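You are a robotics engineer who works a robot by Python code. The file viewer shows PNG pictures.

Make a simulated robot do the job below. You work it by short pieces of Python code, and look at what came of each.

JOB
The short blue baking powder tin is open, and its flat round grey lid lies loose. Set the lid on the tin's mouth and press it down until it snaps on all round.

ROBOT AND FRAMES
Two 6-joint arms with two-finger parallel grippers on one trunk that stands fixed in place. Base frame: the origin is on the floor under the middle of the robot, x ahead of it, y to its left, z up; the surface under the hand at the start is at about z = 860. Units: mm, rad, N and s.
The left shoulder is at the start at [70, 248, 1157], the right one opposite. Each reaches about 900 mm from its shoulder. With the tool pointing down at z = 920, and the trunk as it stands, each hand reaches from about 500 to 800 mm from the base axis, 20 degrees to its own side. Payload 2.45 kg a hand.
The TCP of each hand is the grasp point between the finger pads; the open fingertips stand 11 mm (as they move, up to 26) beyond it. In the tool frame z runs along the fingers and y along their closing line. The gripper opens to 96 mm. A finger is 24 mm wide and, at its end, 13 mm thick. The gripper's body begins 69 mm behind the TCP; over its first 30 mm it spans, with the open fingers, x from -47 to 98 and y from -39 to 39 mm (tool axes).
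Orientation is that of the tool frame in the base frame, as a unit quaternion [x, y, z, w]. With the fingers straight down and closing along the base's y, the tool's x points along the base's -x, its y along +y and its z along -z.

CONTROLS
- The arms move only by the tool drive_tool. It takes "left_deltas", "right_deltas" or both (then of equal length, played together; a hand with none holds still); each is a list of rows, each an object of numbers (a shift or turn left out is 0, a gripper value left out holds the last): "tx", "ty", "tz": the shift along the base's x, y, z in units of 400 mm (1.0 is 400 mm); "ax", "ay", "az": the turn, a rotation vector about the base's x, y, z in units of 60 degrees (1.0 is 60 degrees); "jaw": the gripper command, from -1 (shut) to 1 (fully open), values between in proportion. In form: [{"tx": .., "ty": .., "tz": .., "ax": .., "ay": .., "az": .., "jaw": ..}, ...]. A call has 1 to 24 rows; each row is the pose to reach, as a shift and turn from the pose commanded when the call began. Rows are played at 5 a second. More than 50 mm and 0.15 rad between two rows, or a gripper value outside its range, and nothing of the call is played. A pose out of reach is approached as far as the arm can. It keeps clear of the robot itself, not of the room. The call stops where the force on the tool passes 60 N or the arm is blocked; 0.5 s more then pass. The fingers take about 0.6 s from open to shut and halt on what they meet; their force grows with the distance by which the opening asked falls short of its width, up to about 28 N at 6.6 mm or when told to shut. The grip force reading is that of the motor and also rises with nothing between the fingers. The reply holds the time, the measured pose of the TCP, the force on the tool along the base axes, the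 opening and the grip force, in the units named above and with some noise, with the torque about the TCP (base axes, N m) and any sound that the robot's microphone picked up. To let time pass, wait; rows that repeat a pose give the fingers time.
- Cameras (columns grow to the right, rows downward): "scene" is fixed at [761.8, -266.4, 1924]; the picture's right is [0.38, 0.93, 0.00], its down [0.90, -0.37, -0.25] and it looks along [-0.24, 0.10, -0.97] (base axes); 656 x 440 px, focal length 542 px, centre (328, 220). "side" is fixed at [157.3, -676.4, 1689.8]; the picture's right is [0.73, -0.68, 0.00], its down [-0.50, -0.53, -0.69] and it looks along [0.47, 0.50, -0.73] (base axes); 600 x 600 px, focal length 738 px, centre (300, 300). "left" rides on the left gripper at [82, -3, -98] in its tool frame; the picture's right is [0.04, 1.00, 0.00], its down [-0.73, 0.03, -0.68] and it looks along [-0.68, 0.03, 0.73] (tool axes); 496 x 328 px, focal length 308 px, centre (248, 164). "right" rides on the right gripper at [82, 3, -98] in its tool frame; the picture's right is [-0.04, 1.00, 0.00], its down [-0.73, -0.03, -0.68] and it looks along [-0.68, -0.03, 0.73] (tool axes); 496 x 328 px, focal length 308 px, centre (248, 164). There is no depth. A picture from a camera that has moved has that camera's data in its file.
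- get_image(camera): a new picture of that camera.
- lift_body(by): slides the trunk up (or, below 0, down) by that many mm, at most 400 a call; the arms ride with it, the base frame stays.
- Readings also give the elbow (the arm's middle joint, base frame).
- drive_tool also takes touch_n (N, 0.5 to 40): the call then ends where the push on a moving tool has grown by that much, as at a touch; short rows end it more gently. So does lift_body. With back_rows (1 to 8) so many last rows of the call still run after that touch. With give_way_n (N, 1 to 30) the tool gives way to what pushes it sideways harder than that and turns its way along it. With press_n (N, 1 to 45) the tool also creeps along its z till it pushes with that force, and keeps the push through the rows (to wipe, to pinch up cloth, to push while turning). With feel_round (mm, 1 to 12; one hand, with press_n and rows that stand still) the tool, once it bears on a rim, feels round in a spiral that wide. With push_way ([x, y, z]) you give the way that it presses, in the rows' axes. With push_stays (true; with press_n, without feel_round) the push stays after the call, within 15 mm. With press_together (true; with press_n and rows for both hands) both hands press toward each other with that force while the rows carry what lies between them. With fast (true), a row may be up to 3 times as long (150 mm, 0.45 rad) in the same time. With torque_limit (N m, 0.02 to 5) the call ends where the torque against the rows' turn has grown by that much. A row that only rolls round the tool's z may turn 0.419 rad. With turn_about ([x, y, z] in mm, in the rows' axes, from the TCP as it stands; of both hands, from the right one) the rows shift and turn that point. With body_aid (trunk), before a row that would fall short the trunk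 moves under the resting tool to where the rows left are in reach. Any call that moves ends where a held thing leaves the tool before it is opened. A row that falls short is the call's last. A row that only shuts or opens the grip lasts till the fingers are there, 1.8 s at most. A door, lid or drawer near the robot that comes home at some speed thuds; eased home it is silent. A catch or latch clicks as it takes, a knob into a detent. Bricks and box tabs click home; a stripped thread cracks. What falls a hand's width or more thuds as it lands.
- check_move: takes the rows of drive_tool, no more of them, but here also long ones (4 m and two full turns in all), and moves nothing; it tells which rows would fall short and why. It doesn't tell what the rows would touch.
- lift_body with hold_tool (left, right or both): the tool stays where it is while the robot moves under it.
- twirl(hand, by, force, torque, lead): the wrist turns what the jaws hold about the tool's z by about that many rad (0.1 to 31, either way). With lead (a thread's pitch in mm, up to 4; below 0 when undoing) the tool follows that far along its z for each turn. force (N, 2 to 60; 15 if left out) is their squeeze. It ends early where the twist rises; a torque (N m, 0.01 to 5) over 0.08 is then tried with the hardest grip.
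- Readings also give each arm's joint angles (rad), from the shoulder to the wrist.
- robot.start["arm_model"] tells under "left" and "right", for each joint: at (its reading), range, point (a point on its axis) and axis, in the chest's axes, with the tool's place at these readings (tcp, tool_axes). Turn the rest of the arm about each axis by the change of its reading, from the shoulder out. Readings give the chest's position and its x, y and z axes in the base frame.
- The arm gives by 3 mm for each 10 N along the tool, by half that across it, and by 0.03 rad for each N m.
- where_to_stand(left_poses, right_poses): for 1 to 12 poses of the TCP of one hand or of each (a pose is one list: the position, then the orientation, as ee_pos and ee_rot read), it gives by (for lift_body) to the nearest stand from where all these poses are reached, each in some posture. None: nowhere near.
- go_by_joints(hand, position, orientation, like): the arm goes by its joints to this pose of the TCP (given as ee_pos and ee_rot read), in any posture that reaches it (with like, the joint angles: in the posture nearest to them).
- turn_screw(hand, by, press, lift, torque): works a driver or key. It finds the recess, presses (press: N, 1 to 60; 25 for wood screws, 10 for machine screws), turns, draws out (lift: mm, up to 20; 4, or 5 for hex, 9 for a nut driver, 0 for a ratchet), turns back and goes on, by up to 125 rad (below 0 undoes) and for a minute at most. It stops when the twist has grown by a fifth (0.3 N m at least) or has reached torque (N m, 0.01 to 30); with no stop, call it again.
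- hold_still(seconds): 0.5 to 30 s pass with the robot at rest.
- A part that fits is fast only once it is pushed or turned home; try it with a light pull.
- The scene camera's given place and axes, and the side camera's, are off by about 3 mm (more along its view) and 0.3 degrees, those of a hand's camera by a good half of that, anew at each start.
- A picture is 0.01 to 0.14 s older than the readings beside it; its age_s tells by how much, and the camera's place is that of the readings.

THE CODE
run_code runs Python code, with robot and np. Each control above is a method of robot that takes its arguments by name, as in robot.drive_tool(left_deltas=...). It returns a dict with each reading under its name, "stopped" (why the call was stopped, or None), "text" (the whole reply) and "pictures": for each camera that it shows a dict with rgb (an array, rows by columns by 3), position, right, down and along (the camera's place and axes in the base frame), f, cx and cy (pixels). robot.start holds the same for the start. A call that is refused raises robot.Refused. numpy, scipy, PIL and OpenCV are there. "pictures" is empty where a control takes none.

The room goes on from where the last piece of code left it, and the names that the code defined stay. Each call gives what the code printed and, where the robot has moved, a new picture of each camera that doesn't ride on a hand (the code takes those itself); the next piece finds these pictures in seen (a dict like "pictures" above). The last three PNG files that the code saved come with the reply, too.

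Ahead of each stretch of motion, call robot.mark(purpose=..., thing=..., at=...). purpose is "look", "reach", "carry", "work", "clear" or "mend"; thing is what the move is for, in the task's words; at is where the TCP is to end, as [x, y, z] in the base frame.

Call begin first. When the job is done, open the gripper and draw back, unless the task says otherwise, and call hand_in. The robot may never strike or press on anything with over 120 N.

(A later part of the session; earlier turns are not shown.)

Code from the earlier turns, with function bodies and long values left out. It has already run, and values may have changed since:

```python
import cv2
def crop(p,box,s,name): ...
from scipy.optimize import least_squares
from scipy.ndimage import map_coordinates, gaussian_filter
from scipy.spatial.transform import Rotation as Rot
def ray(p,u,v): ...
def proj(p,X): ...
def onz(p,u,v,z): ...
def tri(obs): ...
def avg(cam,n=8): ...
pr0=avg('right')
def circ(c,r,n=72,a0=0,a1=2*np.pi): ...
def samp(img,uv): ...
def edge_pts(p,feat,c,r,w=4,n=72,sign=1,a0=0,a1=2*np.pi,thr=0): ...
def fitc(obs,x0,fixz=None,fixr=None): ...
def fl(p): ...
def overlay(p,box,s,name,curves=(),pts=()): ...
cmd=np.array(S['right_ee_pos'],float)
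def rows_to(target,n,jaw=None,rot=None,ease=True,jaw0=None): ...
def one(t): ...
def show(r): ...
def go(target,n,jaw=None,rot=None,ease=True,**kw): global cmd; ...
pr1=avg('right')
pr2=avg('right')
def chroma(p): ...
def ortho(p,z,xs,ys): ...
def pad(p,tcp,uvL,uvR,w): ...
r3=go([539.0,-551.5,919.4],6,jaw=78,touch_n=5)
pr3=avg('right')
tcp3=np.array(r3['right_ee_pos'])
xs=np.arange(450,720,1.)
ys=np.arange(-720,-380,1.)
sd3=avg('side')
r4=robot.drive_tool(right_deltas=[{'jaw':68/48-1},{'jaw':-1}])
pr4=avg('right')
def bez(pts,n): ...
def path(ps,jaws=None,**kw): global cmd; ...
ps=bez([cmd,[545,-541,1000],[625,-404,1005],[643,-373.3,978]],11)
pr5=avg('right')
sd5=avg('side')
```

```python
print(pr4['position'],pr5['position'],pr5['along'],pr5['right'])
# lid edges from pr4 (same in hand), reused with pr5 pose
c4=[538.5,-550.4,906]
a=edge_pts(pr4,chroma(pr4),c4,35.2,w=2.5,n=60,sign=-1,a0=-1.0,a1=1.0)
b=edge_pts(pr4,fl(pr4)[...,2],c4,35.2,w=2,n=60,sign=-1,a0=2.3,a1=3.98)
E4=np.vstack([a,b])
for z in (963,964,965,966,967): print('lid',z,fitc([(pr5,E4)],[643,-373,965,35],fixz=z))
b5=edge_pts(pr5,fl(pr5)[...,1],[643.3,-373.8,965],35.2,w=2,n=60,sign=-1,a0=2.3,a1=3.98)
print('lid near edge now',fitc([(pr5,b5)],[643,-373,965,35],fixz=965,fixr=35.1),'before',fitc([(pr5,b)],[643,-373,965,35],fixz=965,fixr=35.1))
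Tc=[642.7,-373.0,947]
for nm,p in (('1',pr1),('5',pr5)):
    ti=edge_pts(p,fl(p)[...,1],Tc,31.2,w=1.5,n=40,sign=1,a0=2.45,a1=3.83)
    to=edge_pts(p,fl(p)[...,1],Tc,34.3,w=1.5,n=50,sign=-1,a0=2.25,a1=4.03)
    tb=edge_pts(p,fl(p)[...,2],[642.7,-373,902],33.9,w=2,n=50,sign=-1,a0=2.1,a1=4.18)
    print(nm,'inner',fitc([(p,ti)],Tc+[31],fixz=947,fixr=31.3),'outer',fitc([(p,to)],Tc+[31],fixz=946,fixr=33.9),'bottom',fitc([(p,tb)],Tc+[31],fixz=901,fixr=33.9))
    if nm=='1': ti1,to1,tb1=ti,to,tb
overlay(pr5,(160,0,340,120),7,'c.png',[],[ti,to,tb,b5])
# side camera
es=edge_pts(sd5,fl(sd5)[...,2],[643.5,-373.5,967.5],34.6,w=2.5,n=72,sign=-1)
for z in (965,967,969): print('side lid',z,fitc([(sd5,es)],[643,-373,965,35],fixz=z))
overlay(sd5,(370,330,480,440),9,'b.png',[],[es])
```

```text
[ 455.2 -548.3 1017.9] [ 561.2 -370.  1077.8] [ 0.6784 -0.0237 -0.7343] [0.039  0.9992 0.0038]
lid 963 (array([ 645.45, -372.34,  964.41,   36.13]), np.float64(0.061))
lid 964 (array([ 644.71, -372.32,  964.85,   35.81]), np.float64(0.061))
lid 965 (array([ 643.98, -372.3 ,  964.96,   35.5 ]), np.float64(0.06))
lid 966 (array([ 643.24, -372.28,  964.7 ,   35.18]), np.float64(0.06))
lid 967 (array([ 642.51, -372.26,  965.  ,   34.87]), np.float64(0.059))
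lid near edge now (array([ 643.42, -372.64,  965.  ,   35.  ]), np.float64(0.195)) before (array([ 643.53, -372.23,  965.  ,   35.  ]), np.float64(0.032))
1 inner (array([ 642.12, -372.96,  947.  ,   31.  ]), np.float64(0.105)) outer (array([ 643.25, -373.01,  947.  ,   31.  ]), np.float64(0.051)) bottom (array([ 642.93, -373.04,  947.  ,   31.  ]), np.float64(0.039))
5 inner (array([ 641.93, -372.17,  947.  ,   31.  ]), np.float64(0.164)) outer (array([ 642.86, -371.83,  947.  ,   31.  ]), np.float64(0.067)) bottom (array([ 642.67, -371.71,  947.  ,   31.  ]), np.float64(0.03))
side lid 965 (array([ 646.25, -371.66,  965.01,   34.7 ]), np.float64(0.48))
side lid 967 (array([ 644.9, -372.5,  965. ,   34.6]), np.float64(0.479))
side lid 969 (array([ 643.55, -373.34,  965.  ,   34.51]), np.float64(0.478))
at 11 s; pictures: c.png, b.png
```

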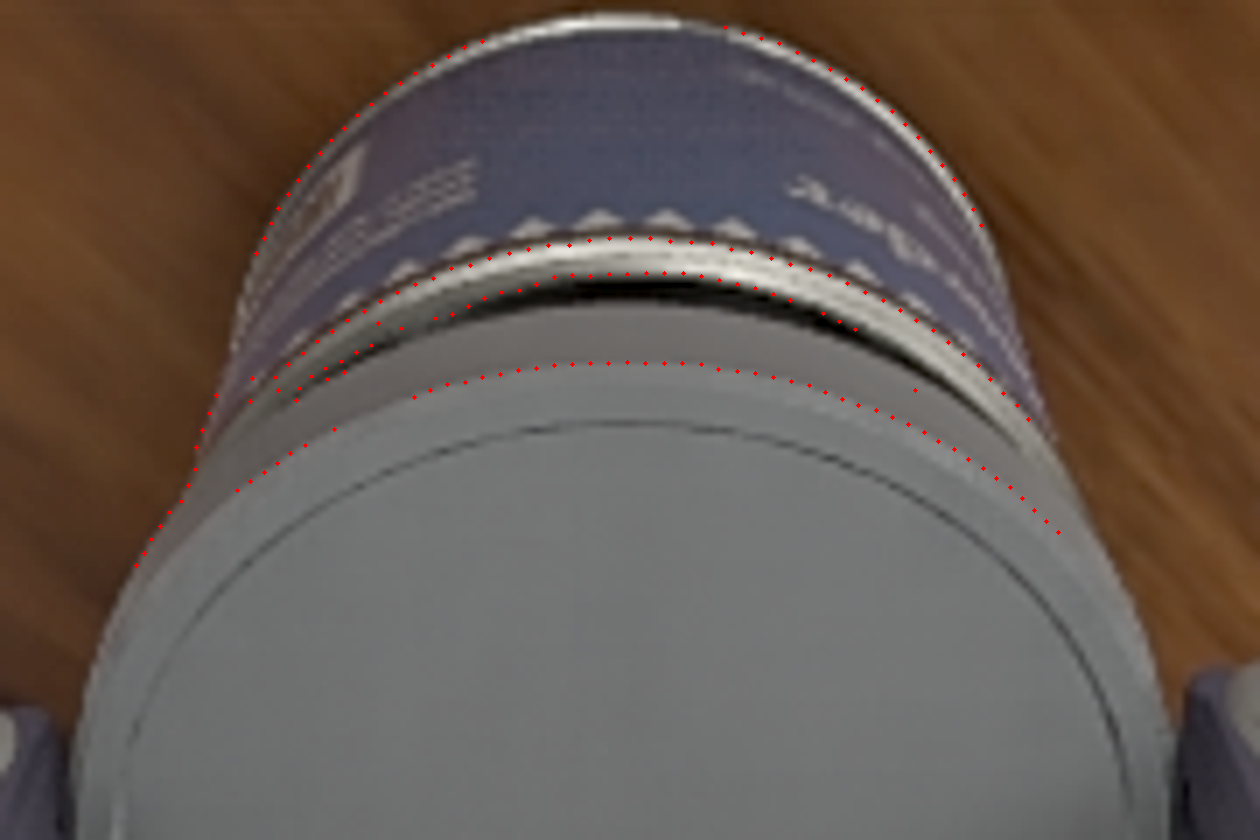

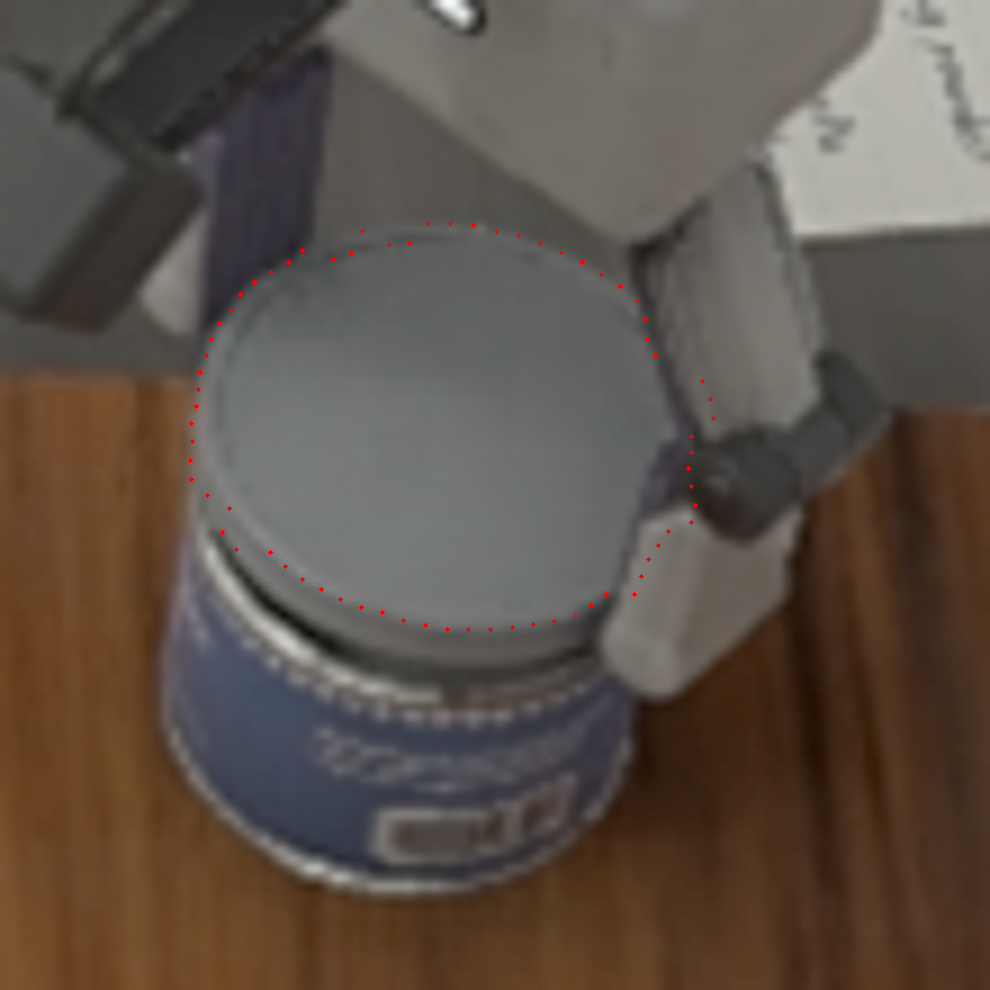

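```python
cmd_before=cmd.copy()
ps=np.array([[642.6,-372.85,z] for z in (974,970,967.5,966,964.5,963,961.5,960,958.5,957)])
r6=path(ps,touch_n=5);print(r6['text'])
pr6=avg('right');sd6=avg('side')
overlay(pr6,(100,0,400,220),4,'a.png')
overlay(sd6,(370,330,480,440),9,'b.png')
```

```text
stopped: stopped in row 10 (right hand): the force on the tool changed by as much as was asked; the commanded pose now lies on the row's line, as far along as the tool got | t 13.0 pos [642.7, -371.4, 964.2] rot [0.0, 1.0, 0.001, -0.001] F [0.2, -0.1, 0.6] M [0.04, 0.02, -0.02] w 70.6 gf 27.5
clock: 13.0
left_ee_pos: [563.1, 247.5, 1166.7]
left_ee_rot: [0.0, 1.0, -0.001, -0.001]
left_contact_force: [0.3, 0.4, 0.0]
left_moment: [-0.01, -0.06, 0.05]
left_grip_width: 95.9
left_gripper_force: 0.0
left_joint angles: [2.684, 0.0, 0.0, 1.553, 0.0, -1.127, 0.0]
left_elbow: [263.2, 248.5, 1479.4]
right_ee_pos: [642.7, -371.4, 964.2]
right_ee_rot: [0.0, 1.0, 0.001, -0.001]
right_contact_force: [0.2, -0.1, 0.6]
right_moment: [0.04, 0.02, -0.02]
right_grip_width: 70.6
right_gripper_force: 27.5
right_joint angles: [2.21, 0.262, 0.0, 1.323, -0.197, -0.878, -0.086]
right_elbow: [379.0, -347.0, 1349.1]
right joints allow a turn about the tool's z of: [2.967, -2.793]
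trunk travel left (down, up): [-641.0, 199.0]
chest position: [4.1, -0.5, 1156.4]
chest axes: [[1.0, 0.0, -0.0041], [0.0, 1.0, 0.0005], [0.0041, -0.0005, 1.0]]
stopped in row 10 (right hand): the force on the tool changed by as much as was asked; the commanded pose now lies on the row's line, as far along as the tool got
right std 2.274270387300511
side std 0.6908247588977438
at 13 s; pictures: scene, side, a.png, b.png
```

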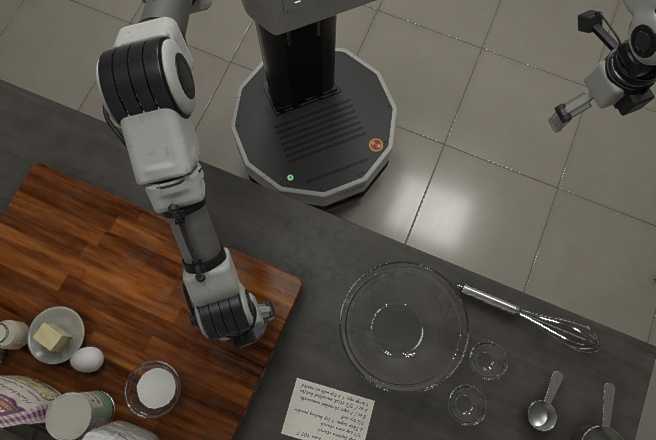

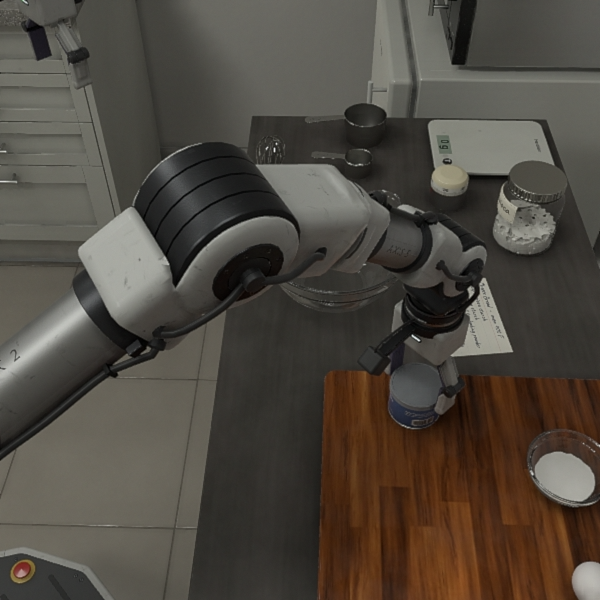

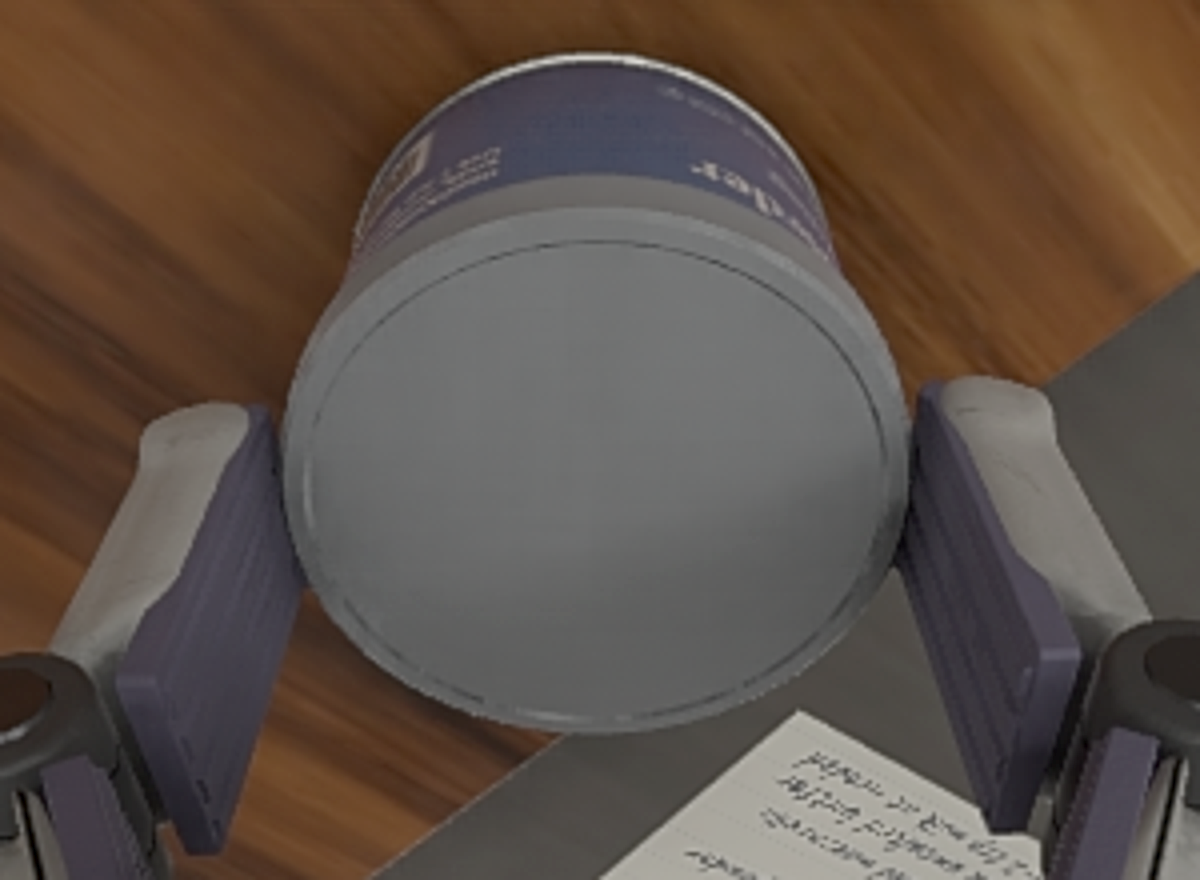

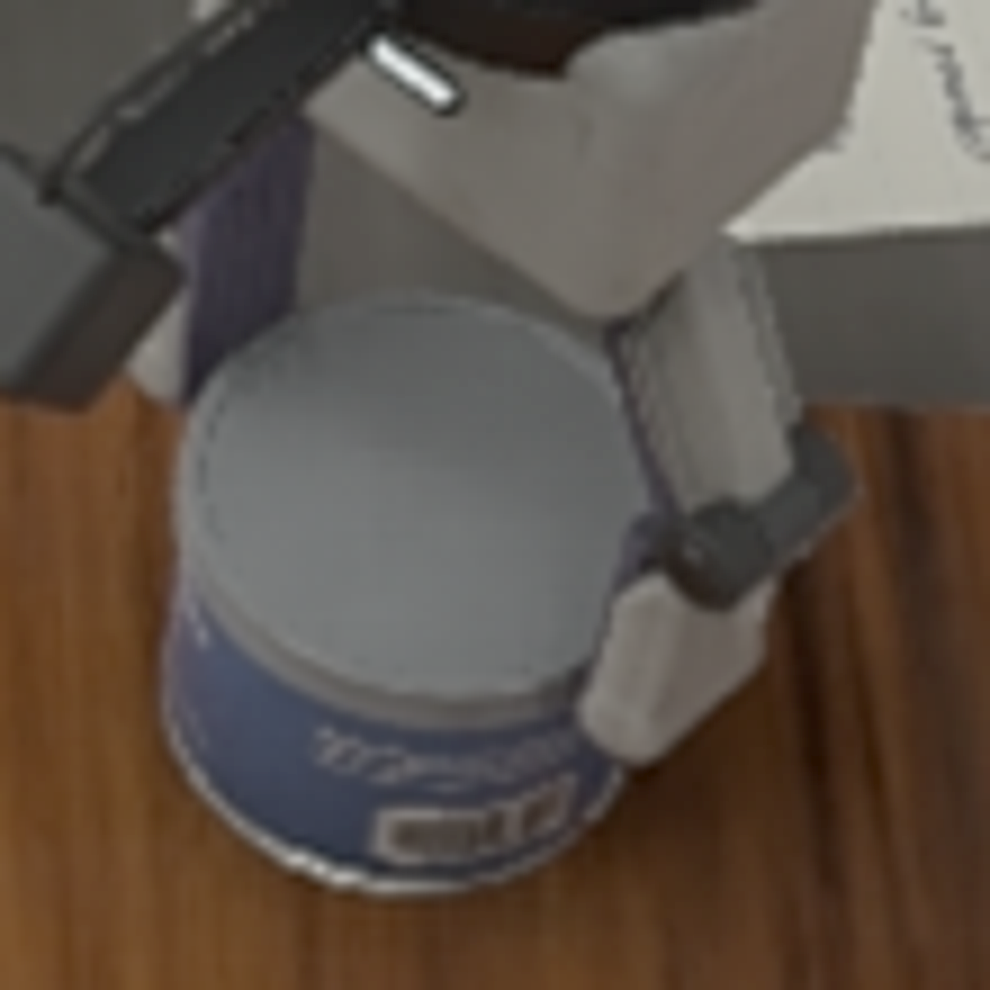

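```python
def meas(p,zl):
    tb=edge_pts(p,fl(p)[...,2],[642.7,-372.5,902],33.9,w=2.5,n=50,sign=-1,a0=2.1,a1=4.18)
    a=edge_pts(p,fl(p)[...,2],[642.7,-372.5,zl],35.2,w=2,n=60,sign=-1,a0=-1.0,a1=1.0)
    b=edge_pts(p,fl(p)[...,1],[642.7,-372.5,zl],35.2,w=2,n=60,sign=-1,a0=2.4,a1=3.88)
    E=np.vstack([a,b])
    print('tin bottom',fitc([(p,tb)],[642.7,-372.5,901,34],fixz=901,fixr=33.9),'free z',fitc([(p,tb)],[642.7,-372.5,901,34],fixr=33.9))
    print('lid',fitc([(p,E)],[642.7,-372.5,zl,35],fixr=35.15))
    return tb,E
tb,E=meas(pr6,951.5)
print(fitc([(pr6,E4)],[642.7,-372.5,951,35],fixr=35.15))
def meas_side(p,z0=954):
    es=edge_pts(p,fl(p)[...,2],[643.4,-373,z0],34.6,w=2.2,n=72,sign=-1)
    for z in (z0-2,z0,z0+2): print('side lid',z,fitc([(p,es)],[643,-373,965,35],fixz=z))
meas_side(sd6,955)
```

```text
tin bottom (array([ 642.9 , -372.25,  901.  ,   34.  ]), np.float64(0.024)) free z (array([ 642.75, -372.24,  901.57,   34.  ]), np.float64(0.026))
lid (array([ 642.73, -372.02,  950.07,   35.  ]), np.float64(0.066))
(array([ 642.77, -371.96,  950.  ,   35.  ]), np.float64(0.063))
side lid 953 (array([ 643.8 , -372.54,  965.07,   34.75]), np.float64(0.331))
side lid 955 (array([ 642.48, -373.37,  965.  ,   34.66]), np.float64(0.33))
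side lid 957 (array([ 641.16, -374.19,  965.89,   34.56]), np.float64(0.329))
at 13 s; pictures: none, as the robot has not moved
```

```python
robot.mark(purpose='work',thing='flat round grey lid',at=[642.7,-372.3,961])
r7=robot.drive_tool(right_deltas=[{'tz':0.0}]*6,press_n=32);show(r7);print(r7['text'])
pr7=avg('right');sd7=avg('side')
meas(pr7,949);meas_side(sd7,952)
overlay(pr7,(100,0,400,220),4,'a.png')
overlay(sd7,(370,330,480,440),9,'b.png')
```

```text
stopped: None | t 14.5 pos [644.2, -373.0, 952.0] rot [-0.001, 1.0, 0.001, 0.003] F [0.2, -0.6, 18.4] M [-0.06, 0.03, -0.03] w 69.9 gf 26.5
clock: 14.5
left_ee_pos: [562.3, 248.1, 1166.2]
left_ee_rot: [0.0, 1.0, -0.001, -0.001]
left_contact_force: [0.2, 0.6, -0.4]
left_mean force: [-0.11, 0.0, -0.11]
left_moment: [-0.01, -0.03, 0.04]
left_grip_width: 95.9
left_gripper_force: 0.0
left_joint angles: [2.679, 0.0, 0.0, 1.548, 0.0, -1.129, 0.0]
left_elbow: [262.0, 248.0, 1481.9]
right_ee_pos: [644.2, -373.0, 952.0]
right_ee_rot: [-0.001, 1.0, 0.001, 0.003]
right_contact_force: [0.2, -0.6, 18.4]
right_mean force: [-0.8, -2.13, 17.66]
right_moment: [-0.06, 0.03, -0.03]
right_grip_width: 69.9
right_gripper_force: 26.5
right_joint angles: [2.185, 0.26, 0.0, 1.321, -0.195, -0.853, -0.087]
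right_elbow: [382.0, -343.1, 1343.5]
right joints allow a turn about the tool's z of: [2.967, -2.793]
trunk travel left (down, up): [-641.0, 199.0]
chest position: [3.2, 0.7, 1156.3]
chest axes: [[1.0, 0.0002, -0.0024], [-0.0002, 1.0, -0.0005], [0.0024, 0.0005, 1.0]]
heard: snap
right std 1.8900103162797453
side std 0.6910553427165206
tin bottom (array([ 643.02, -372.34,  901.  ,   34.  ]), np.float64(0.037)) free z (array([ 643.01, -372.34,  901.01,   34.  ]), np.float64(0.037))
lid (array([ 642.61, -372.36,  948.53,   35.  ]), np.float64(0.061))
side lid 950 (array([ 644.69, -371.56,  965.  ,   35.01]), np.float64(0.343))
side lid 952 (array([ 643.37, -372.39,  965.  ,   34.91]), np.float64(0.342))
side lid 954 (array([ 642.05, -373.21,  965.59,   34.82]), np.float64(0.341))
at 15 s; pictures: scene, side, a.png, b.png
```

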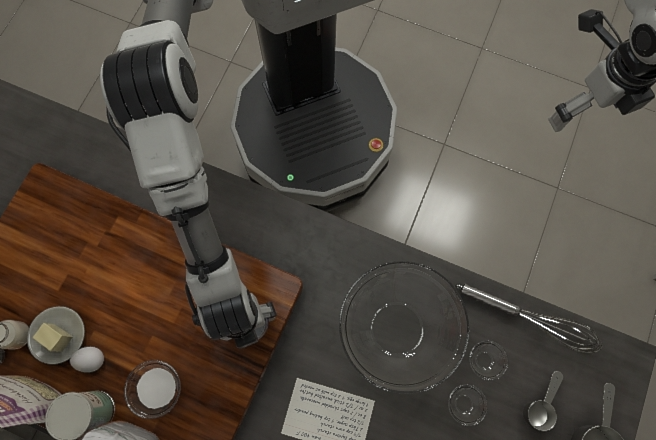

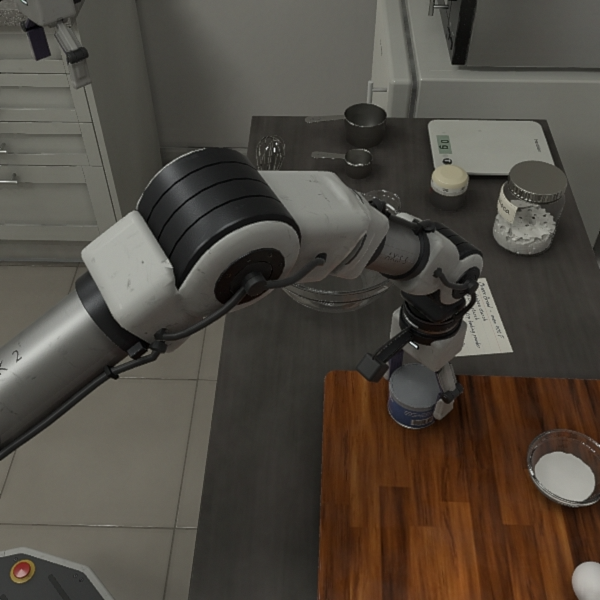

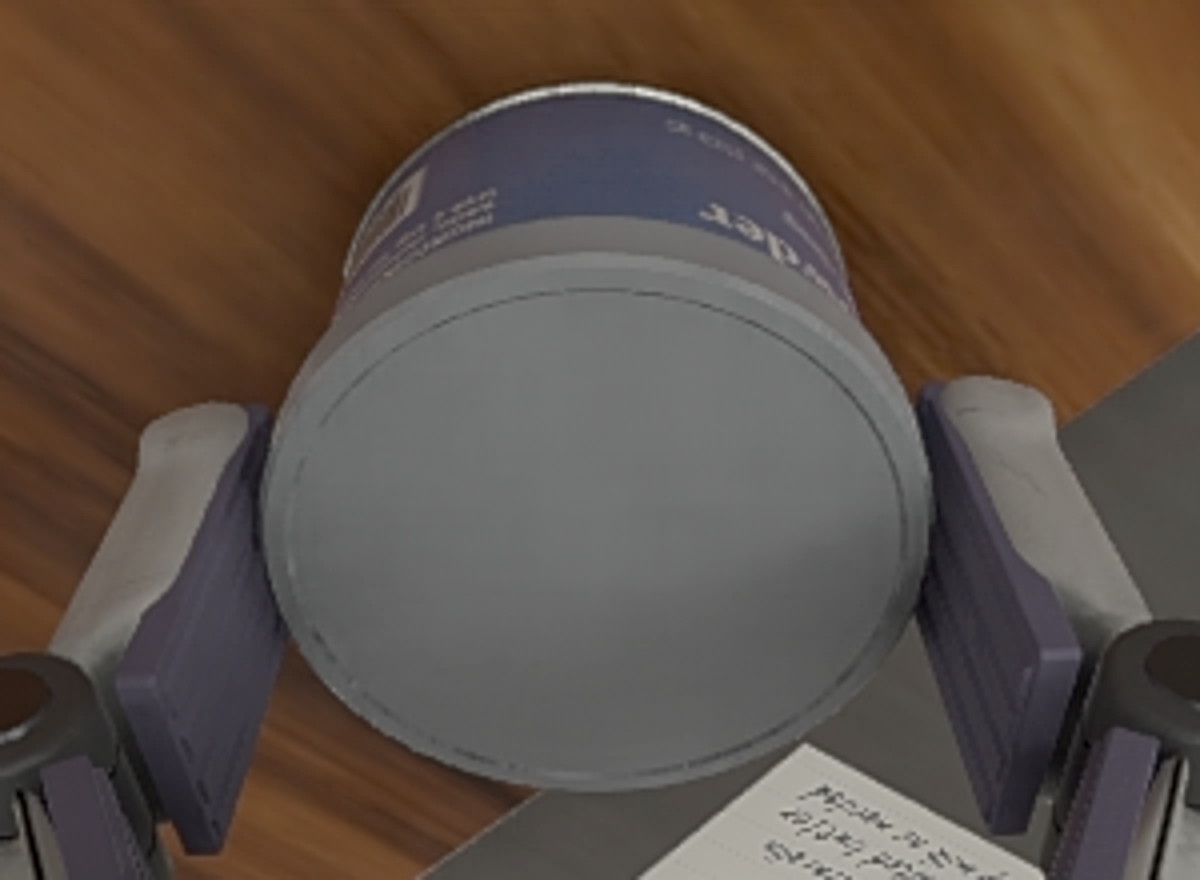

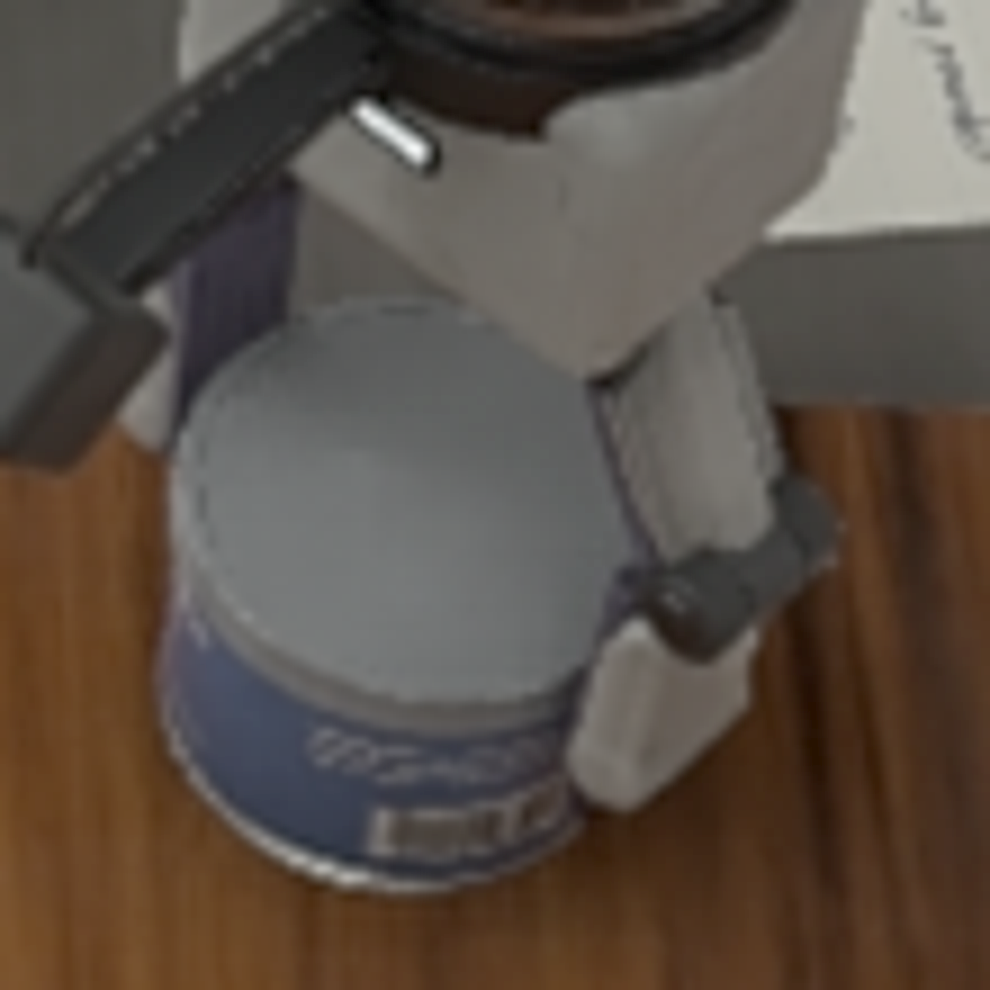

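```python
def fit_tilt(p,E,c,r=35.15):
    D=np.array([ray(p,u,v) for u,v in E])
    def res(x):
        n=np.array([x[3],x[4],1.]);t=((x[:3]-p['position'])@n)/(D@n)
        X=p['position']+D*t[:,None]
        return np.linalg.norm(X-x[:3],axis=1)-r
    s=least_squares(res,list(c)+[0,0],loss='soft_l1',f_scale=.15)
    return np.round(s.x[:3],2),np.round(np.degrees(s.x[3:]),2),round(np.median(np.abs(s.fun)),3)
def ring(p,c):
    # thin dark groove on the lid top
    g=fl(p).mean(2);out=[];rs=np.arange(30.3,33.6,.05)
    for t in np.linspace(0,2*np.pi,180,endpoint=False):
        uv=proj(p,np.stack([c[0]+rs*np.cos(t),c[1]+rs*np.sin(t),np.full(len(rs),c[2])],1))
        s=map_coordinates(g,[uv[:,1]-.5,uv[:,0]-.5],order=3);i=np.argmin(s)
        if 5<i<len(rs)-5 and np.median(s)-s[i]>5: out.append(uv[i])
    return np.array(out)
c=fitc([(pr4,E4)],[538,-550,907,35],fixr=35.15)[0][:3]
print('on board',fit_tilt(pr4,E4,c),fit_tilt(pr4,ring(pr4,c),c,32))
for nm,p,z in (('touch',pr6,950),('pressed',pr7,948.5)):
    tb,E=meas(p,z);c=fitc([(p,E)],[642.7,-372.3,z,35],fixr=35.15)[0][:3]
    print(nm,fit_tilt(p,E,c),fit_tilt(p,ring(p,c),c,32))
print(pr7['position'],pr6['position'])
print(robot.get_image(camera='right')['text'])
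```

```text
on board (array([ 537.31, -550.31,  905.64]), array([-0.35,  0.09]), np.float64(0.047)) (array([ 537.12, -550.4 ,  906.45]), array([0.13, 0.07]), np.float64(0.048))
tin bottom (array([ 642.9 , -372.25,  901.  ,   34.  ]), np.float64(0.024)) free z (array([ 642.75, -372.24,  901.57,   34.  ]), np.float64(0.026))
lid (array([ 642.75, -372.02,  950.03,   35.  ]), np.float64(0.065))
touch (array([ 642.58, -371.95,  950.33]), array([0.28, 0.22]), np.float64(0.05)) (array([ 642.82, -371.98,  950.39]), array([0.13, 0.31]), np.float64(0.053))
tin bottom (array([ 643.02, -372.34,  901.  ,   34.  ]), np.float64(0.037)) free z (array([ 643.01, -372.34,  901.01,   34.  ]), np.float64(0.037))
lid (array([ 642.6 , -372.37,  948.52,   35.  ]), np.float64(0.05))
pressed (array([ 642.74, -372.35,  948.31]), array([-0.17,  0.05]), np.float64(0.043)) (array([ 642.62, -372.36,  948.97]), array([ 0.27, -0.05]), np.float64(0.063))
[ 560.6 -369.6 1049.7] [ 560.9 -369.5 1061.9]
taken
at 15 s; pictures: none, as the robot has not moved
```

```python
robot.mark(purpose='work',thing='flat round grey lid',at=[643,-372.5,959])
r8=robot.drive_tool(right_deltas=[{'tz':d/400} for d in (2,5,7.5,9)]);show(r8);print([l for l in r8['text'].split('\n') if 'heard' in l])
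pr8=avg('right');sd8=avg('side')
print(pr8['position'])
overlay(pr8,(100,0,400,220),4,'a.png')
overlay(sd8,(370,330,480,440),9,'b.png')
```

```text
stopped: None | t 15.7 pos [641.1, -371.8, 953.4] rot [-0.001, 1.0, 0.002, -0.001] F [-0.6, -0.5, -0.1] M [-0.03, 0.01, -0.01] w 69.9 gf 25.0
[]
right std 2.2668880306192873
side std 0.6904229408495511
[ 560.6 -368.8 1051.2]
at 16 s; pictures: scene, side, a.png, b.png
```

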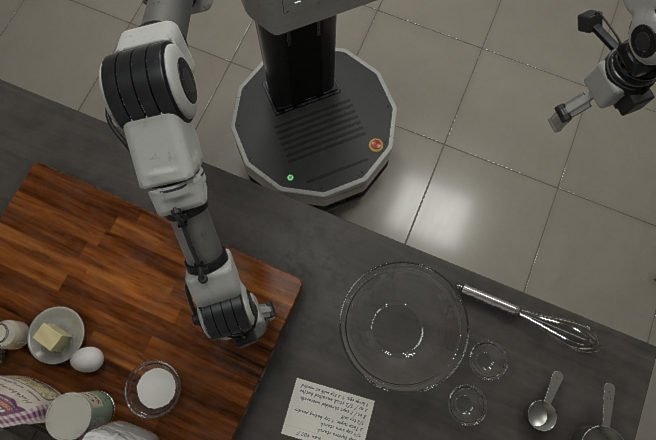

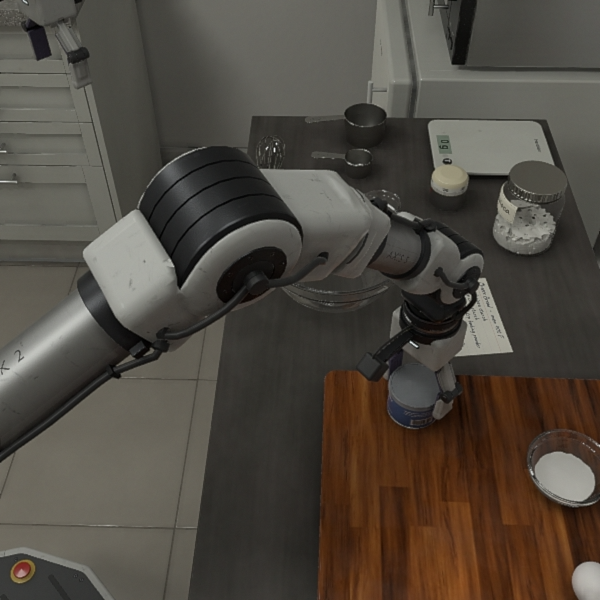

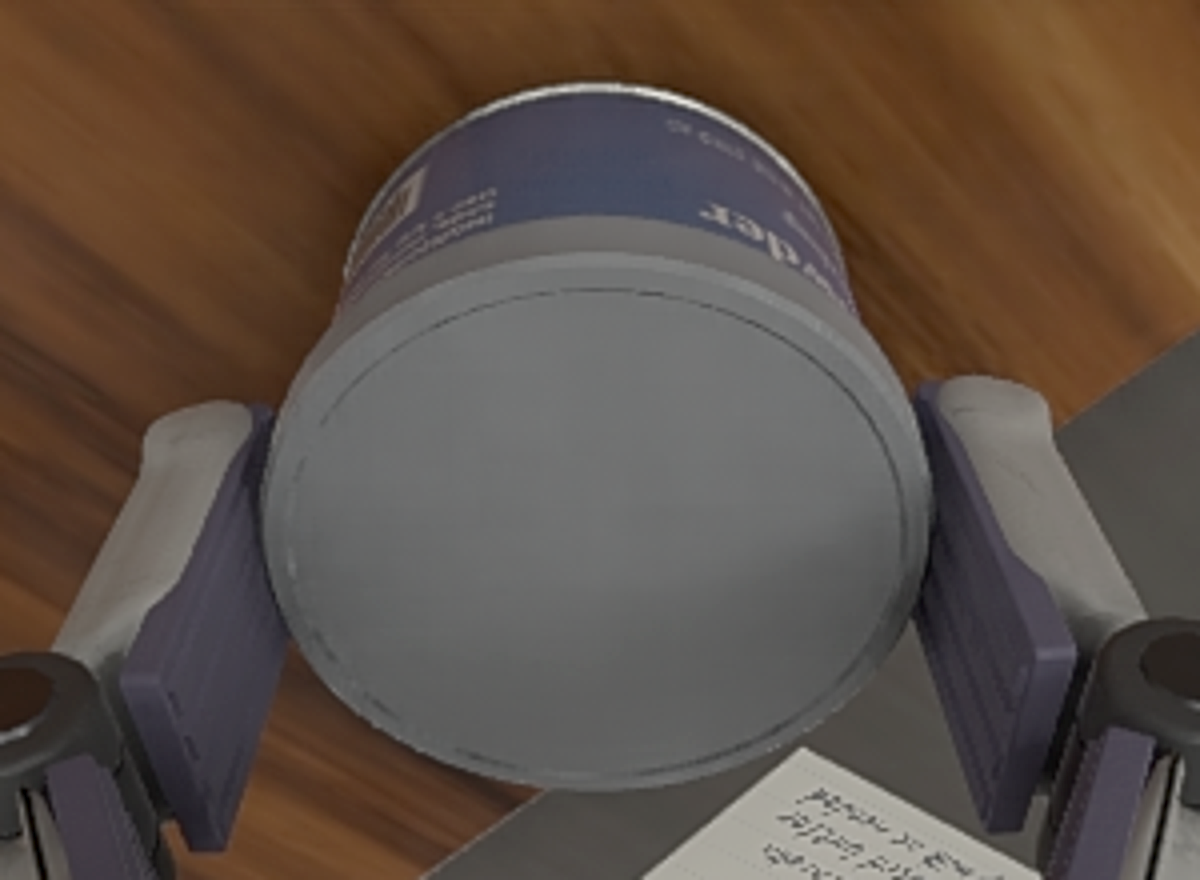

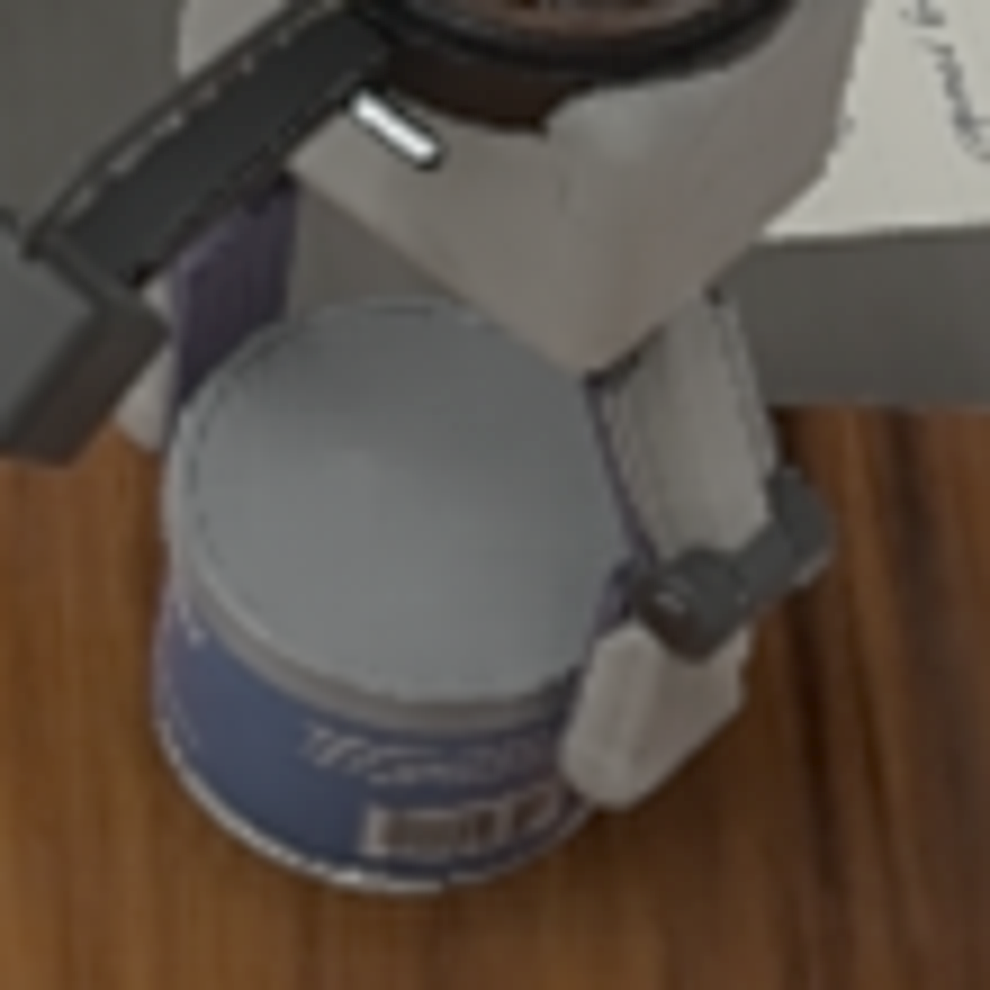

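```python
def shift(a,b,box):
    A=fl(a).mean(2).astype(np.float32);B=fl(b).mean(2).astype(np.float32)
    m=np.zeros(A.shape,np.uint8);m[box[1]:box[3],box[0]:box[2]]=1
    cc,W=cv2.findTransformECC(A,B,np.eye(2,3,dtype=np.float32),cv2.MOTION_TRANSLATION,(3,200,1e-7),m,3)
    return np.round(W[:,2],2),round(cc,3)
print('tin bottom',shift(pr7,pr8,(225,19,275,32)),'label',shift(pr7,pr8,(272,44,292,56)),'lid',shift(pr7,pr8,(205,62,290,85)))
# camera motion from the board's texture
xs=np.arange(560,720,.7);ys=np.arange(-490,-270,.7)
g1,o1=ortho(pr7,901,xs,ys);_,o2=ortho(pr8,901,xs,ys);m=o1&o2
def mk(x):
    q=dict(pr7);q['fl']=pr8['fl'];R=Rot.from_rotvec(x[3:]/150)
    q['position']=pr7['position']+x[:3]
    for k in('right','down','along'):q[k]=R.apply(pr7[k])
    return q
s=least_squares(lambda x:(ortho(mk(x-1),901,xs,ys)[0]-g1)[m],np.ones(6),diff_step=.03,loss='soft_l1',f_scale=.01)
x=s.x-1;print(m.sum(),np.round(x[:3],2),np.round(x[3:]/150,4))
R=Rot.from_rotvec(x[3:]/150)
for B in circ([643,-372.3,901],33.9,4): print(np.round(R.apply(B-pr7['position'])+pr7['position']+x[:3]-B,2))
```

```text
tin bottom (array([ 0.14, -0.1 ], dtype=float32), 0.994) label (array([ 0.16, -0.14], dtype=float32), 0.991) lid (array([-0.09, -0.13], dtype=float32), 0.992)
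14663 [-0.28 -0.12  1.25] [0.003  0.0052 0.0005]
[-1.05  0.39  0.64]
[-1.07  0.37  0.92]
[-1.05  0.35  1.  ]
[-1.04  0.37  0.72]
at 16 s; pictures: none, as the robot has not moved
```

```python
robot.mark(purpose='carry',thing='baking powder tin with its lid',at=[642,-372,952])
r9=robot.drive_tool(right_deltas=[{'tz':d/400} for d in (-1.2,-2.0)]);show(r9)
robot.mark(purpose='clear',thing='flat round grey lid',at=[622,-372,1050])
cmd=np.array([642.,-372,951.5])
ps=np.vstack([[cmd],bez([cmd,cmd+[0,0,50],cmd+[0,0,75],[622,-372,1050]],6)])
r10=path(ps,jaws=[84,96]+[None]*5)
print([l for r in (r9,r10) for l in r['text'].split('\n') if 'heard' in l])
pr10=avg('right');sd10=avg('side');sc10=avg('scene')
meas_side(sd10,952)
tb,E=meas(pr10,948.5)
overlay(pr10,(160,0,340,130),6,'a.png')
overlay(sd10,(370,340,470,440),9,'b.png')
```

```text
stopped: None | t 16.2 pos [641.2, -372.6, 952.3] rot [-0.001, 1.0, 0.001, 0.0] F [-0.5, 1.1, 2.5] M [-0.02, -0.04, -0.02] w 69.9 gf 25.6
stopped: None | t 18.4 pos [622.3, -373.1, 1049.4] rot [-0.001, 1.0, 0.002, -0.001] F [-0.5, -0.2, -0.4] M [-0.01, -0.01, 0.02] w 95.8 gf 0.2
[]
right std 2.062101381446557
side std 0.6909817506681415
scene std 0.69044577944491
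side lid 950 (array([ 644.16, -371.46,  961.45,   34.83]), np.float64(0.181))
side lid 952 (array([ 642.84, -372.29,  964.7 ,   34.74]), np.float64(0.181))
side lid 954 (array([ 641.53, -373.11,  964.48,   34.64]), np.float64(0.18))
tin bottom (array([ 643.51, -371.52,  901.  ,   34.  ]), np.float64(0.04)) free z (array([ 643.08, -371.51,  902.81,   34.  ]), np.float64(0.038))
lid (array([ 643.13, -371.5 ,  949.11,   35.  ]), np.float64(0.124))
at 18 s; pictures: scene, side, a.png, b.png
```

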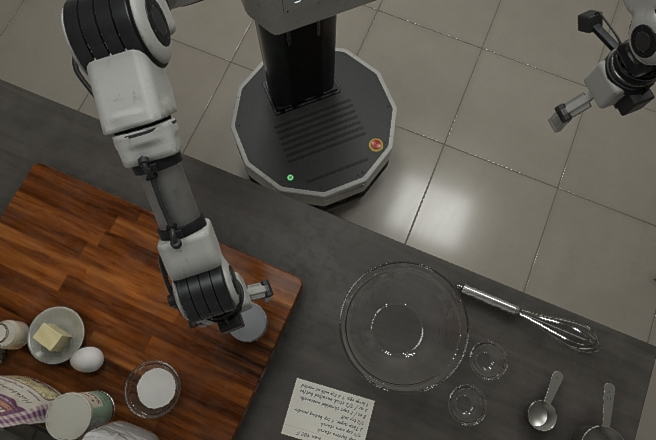

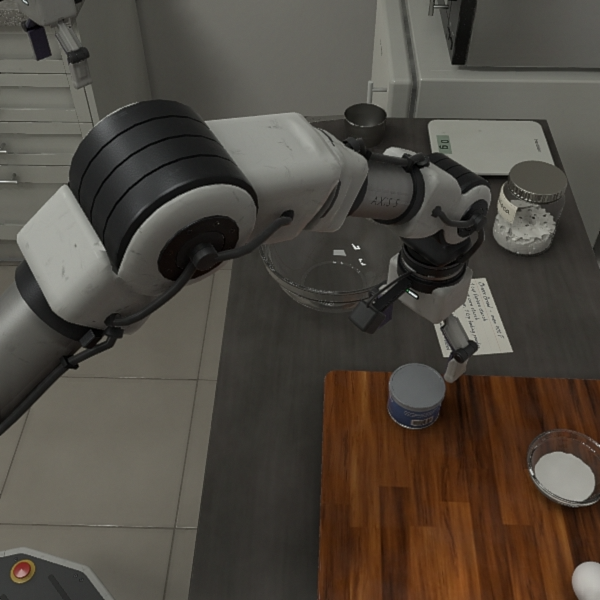

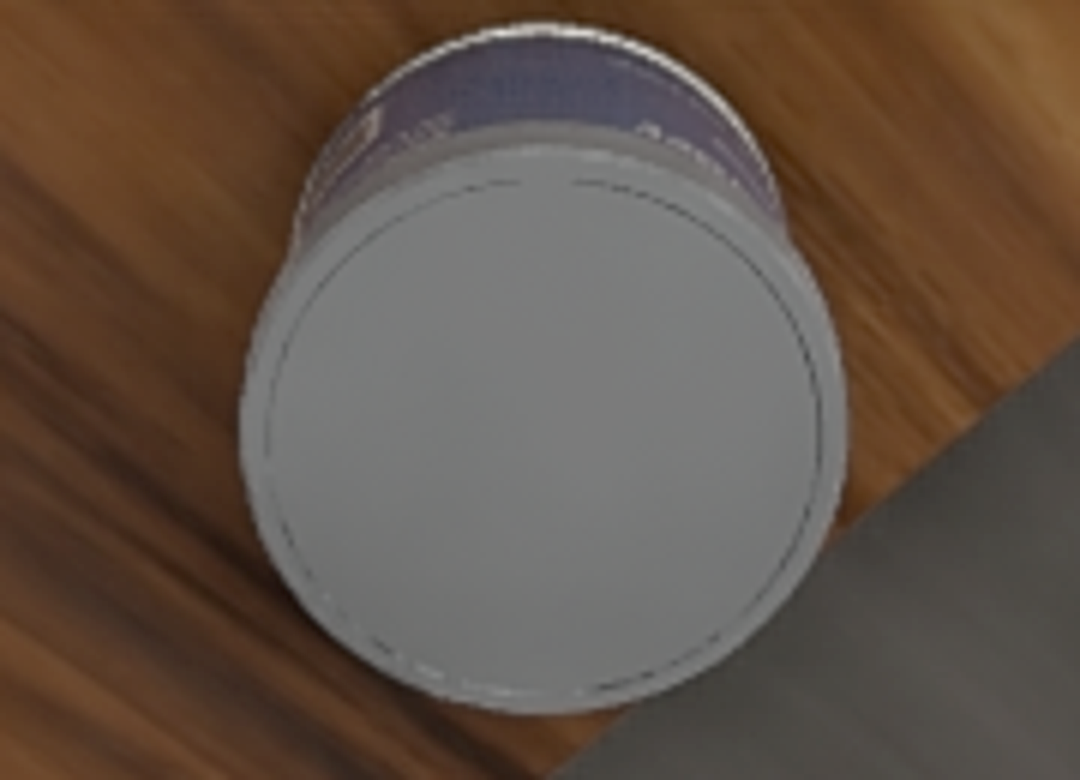

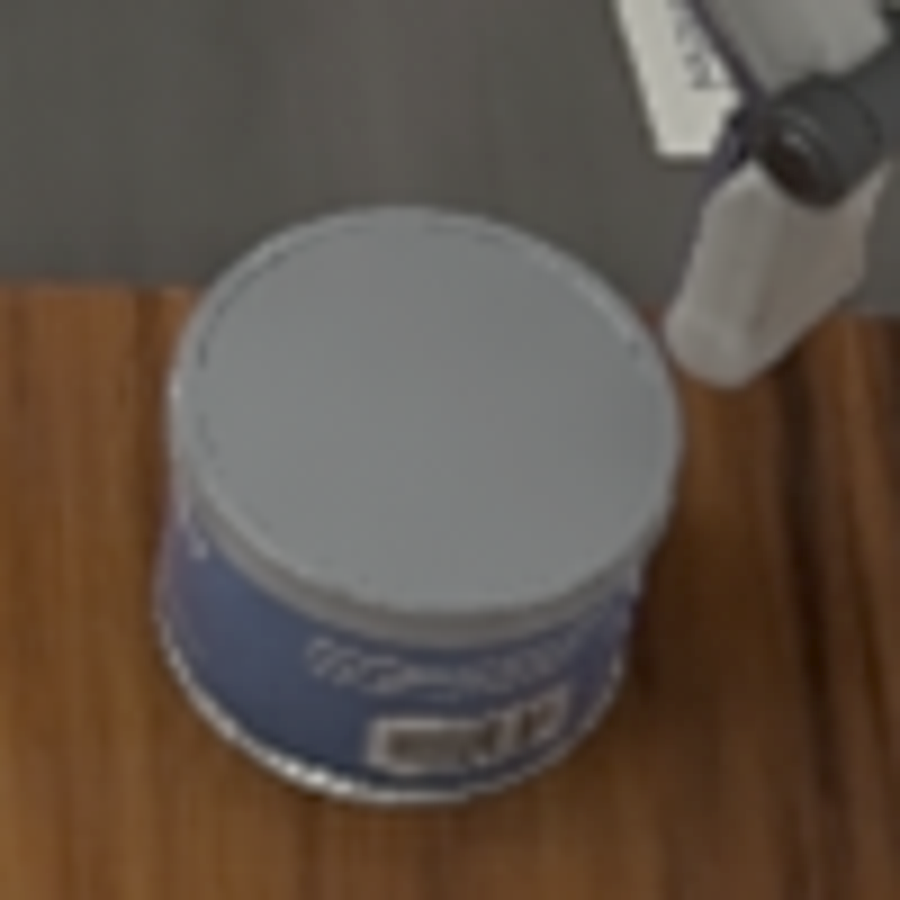

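Request:
hand_in()

```text
Handed in.
```

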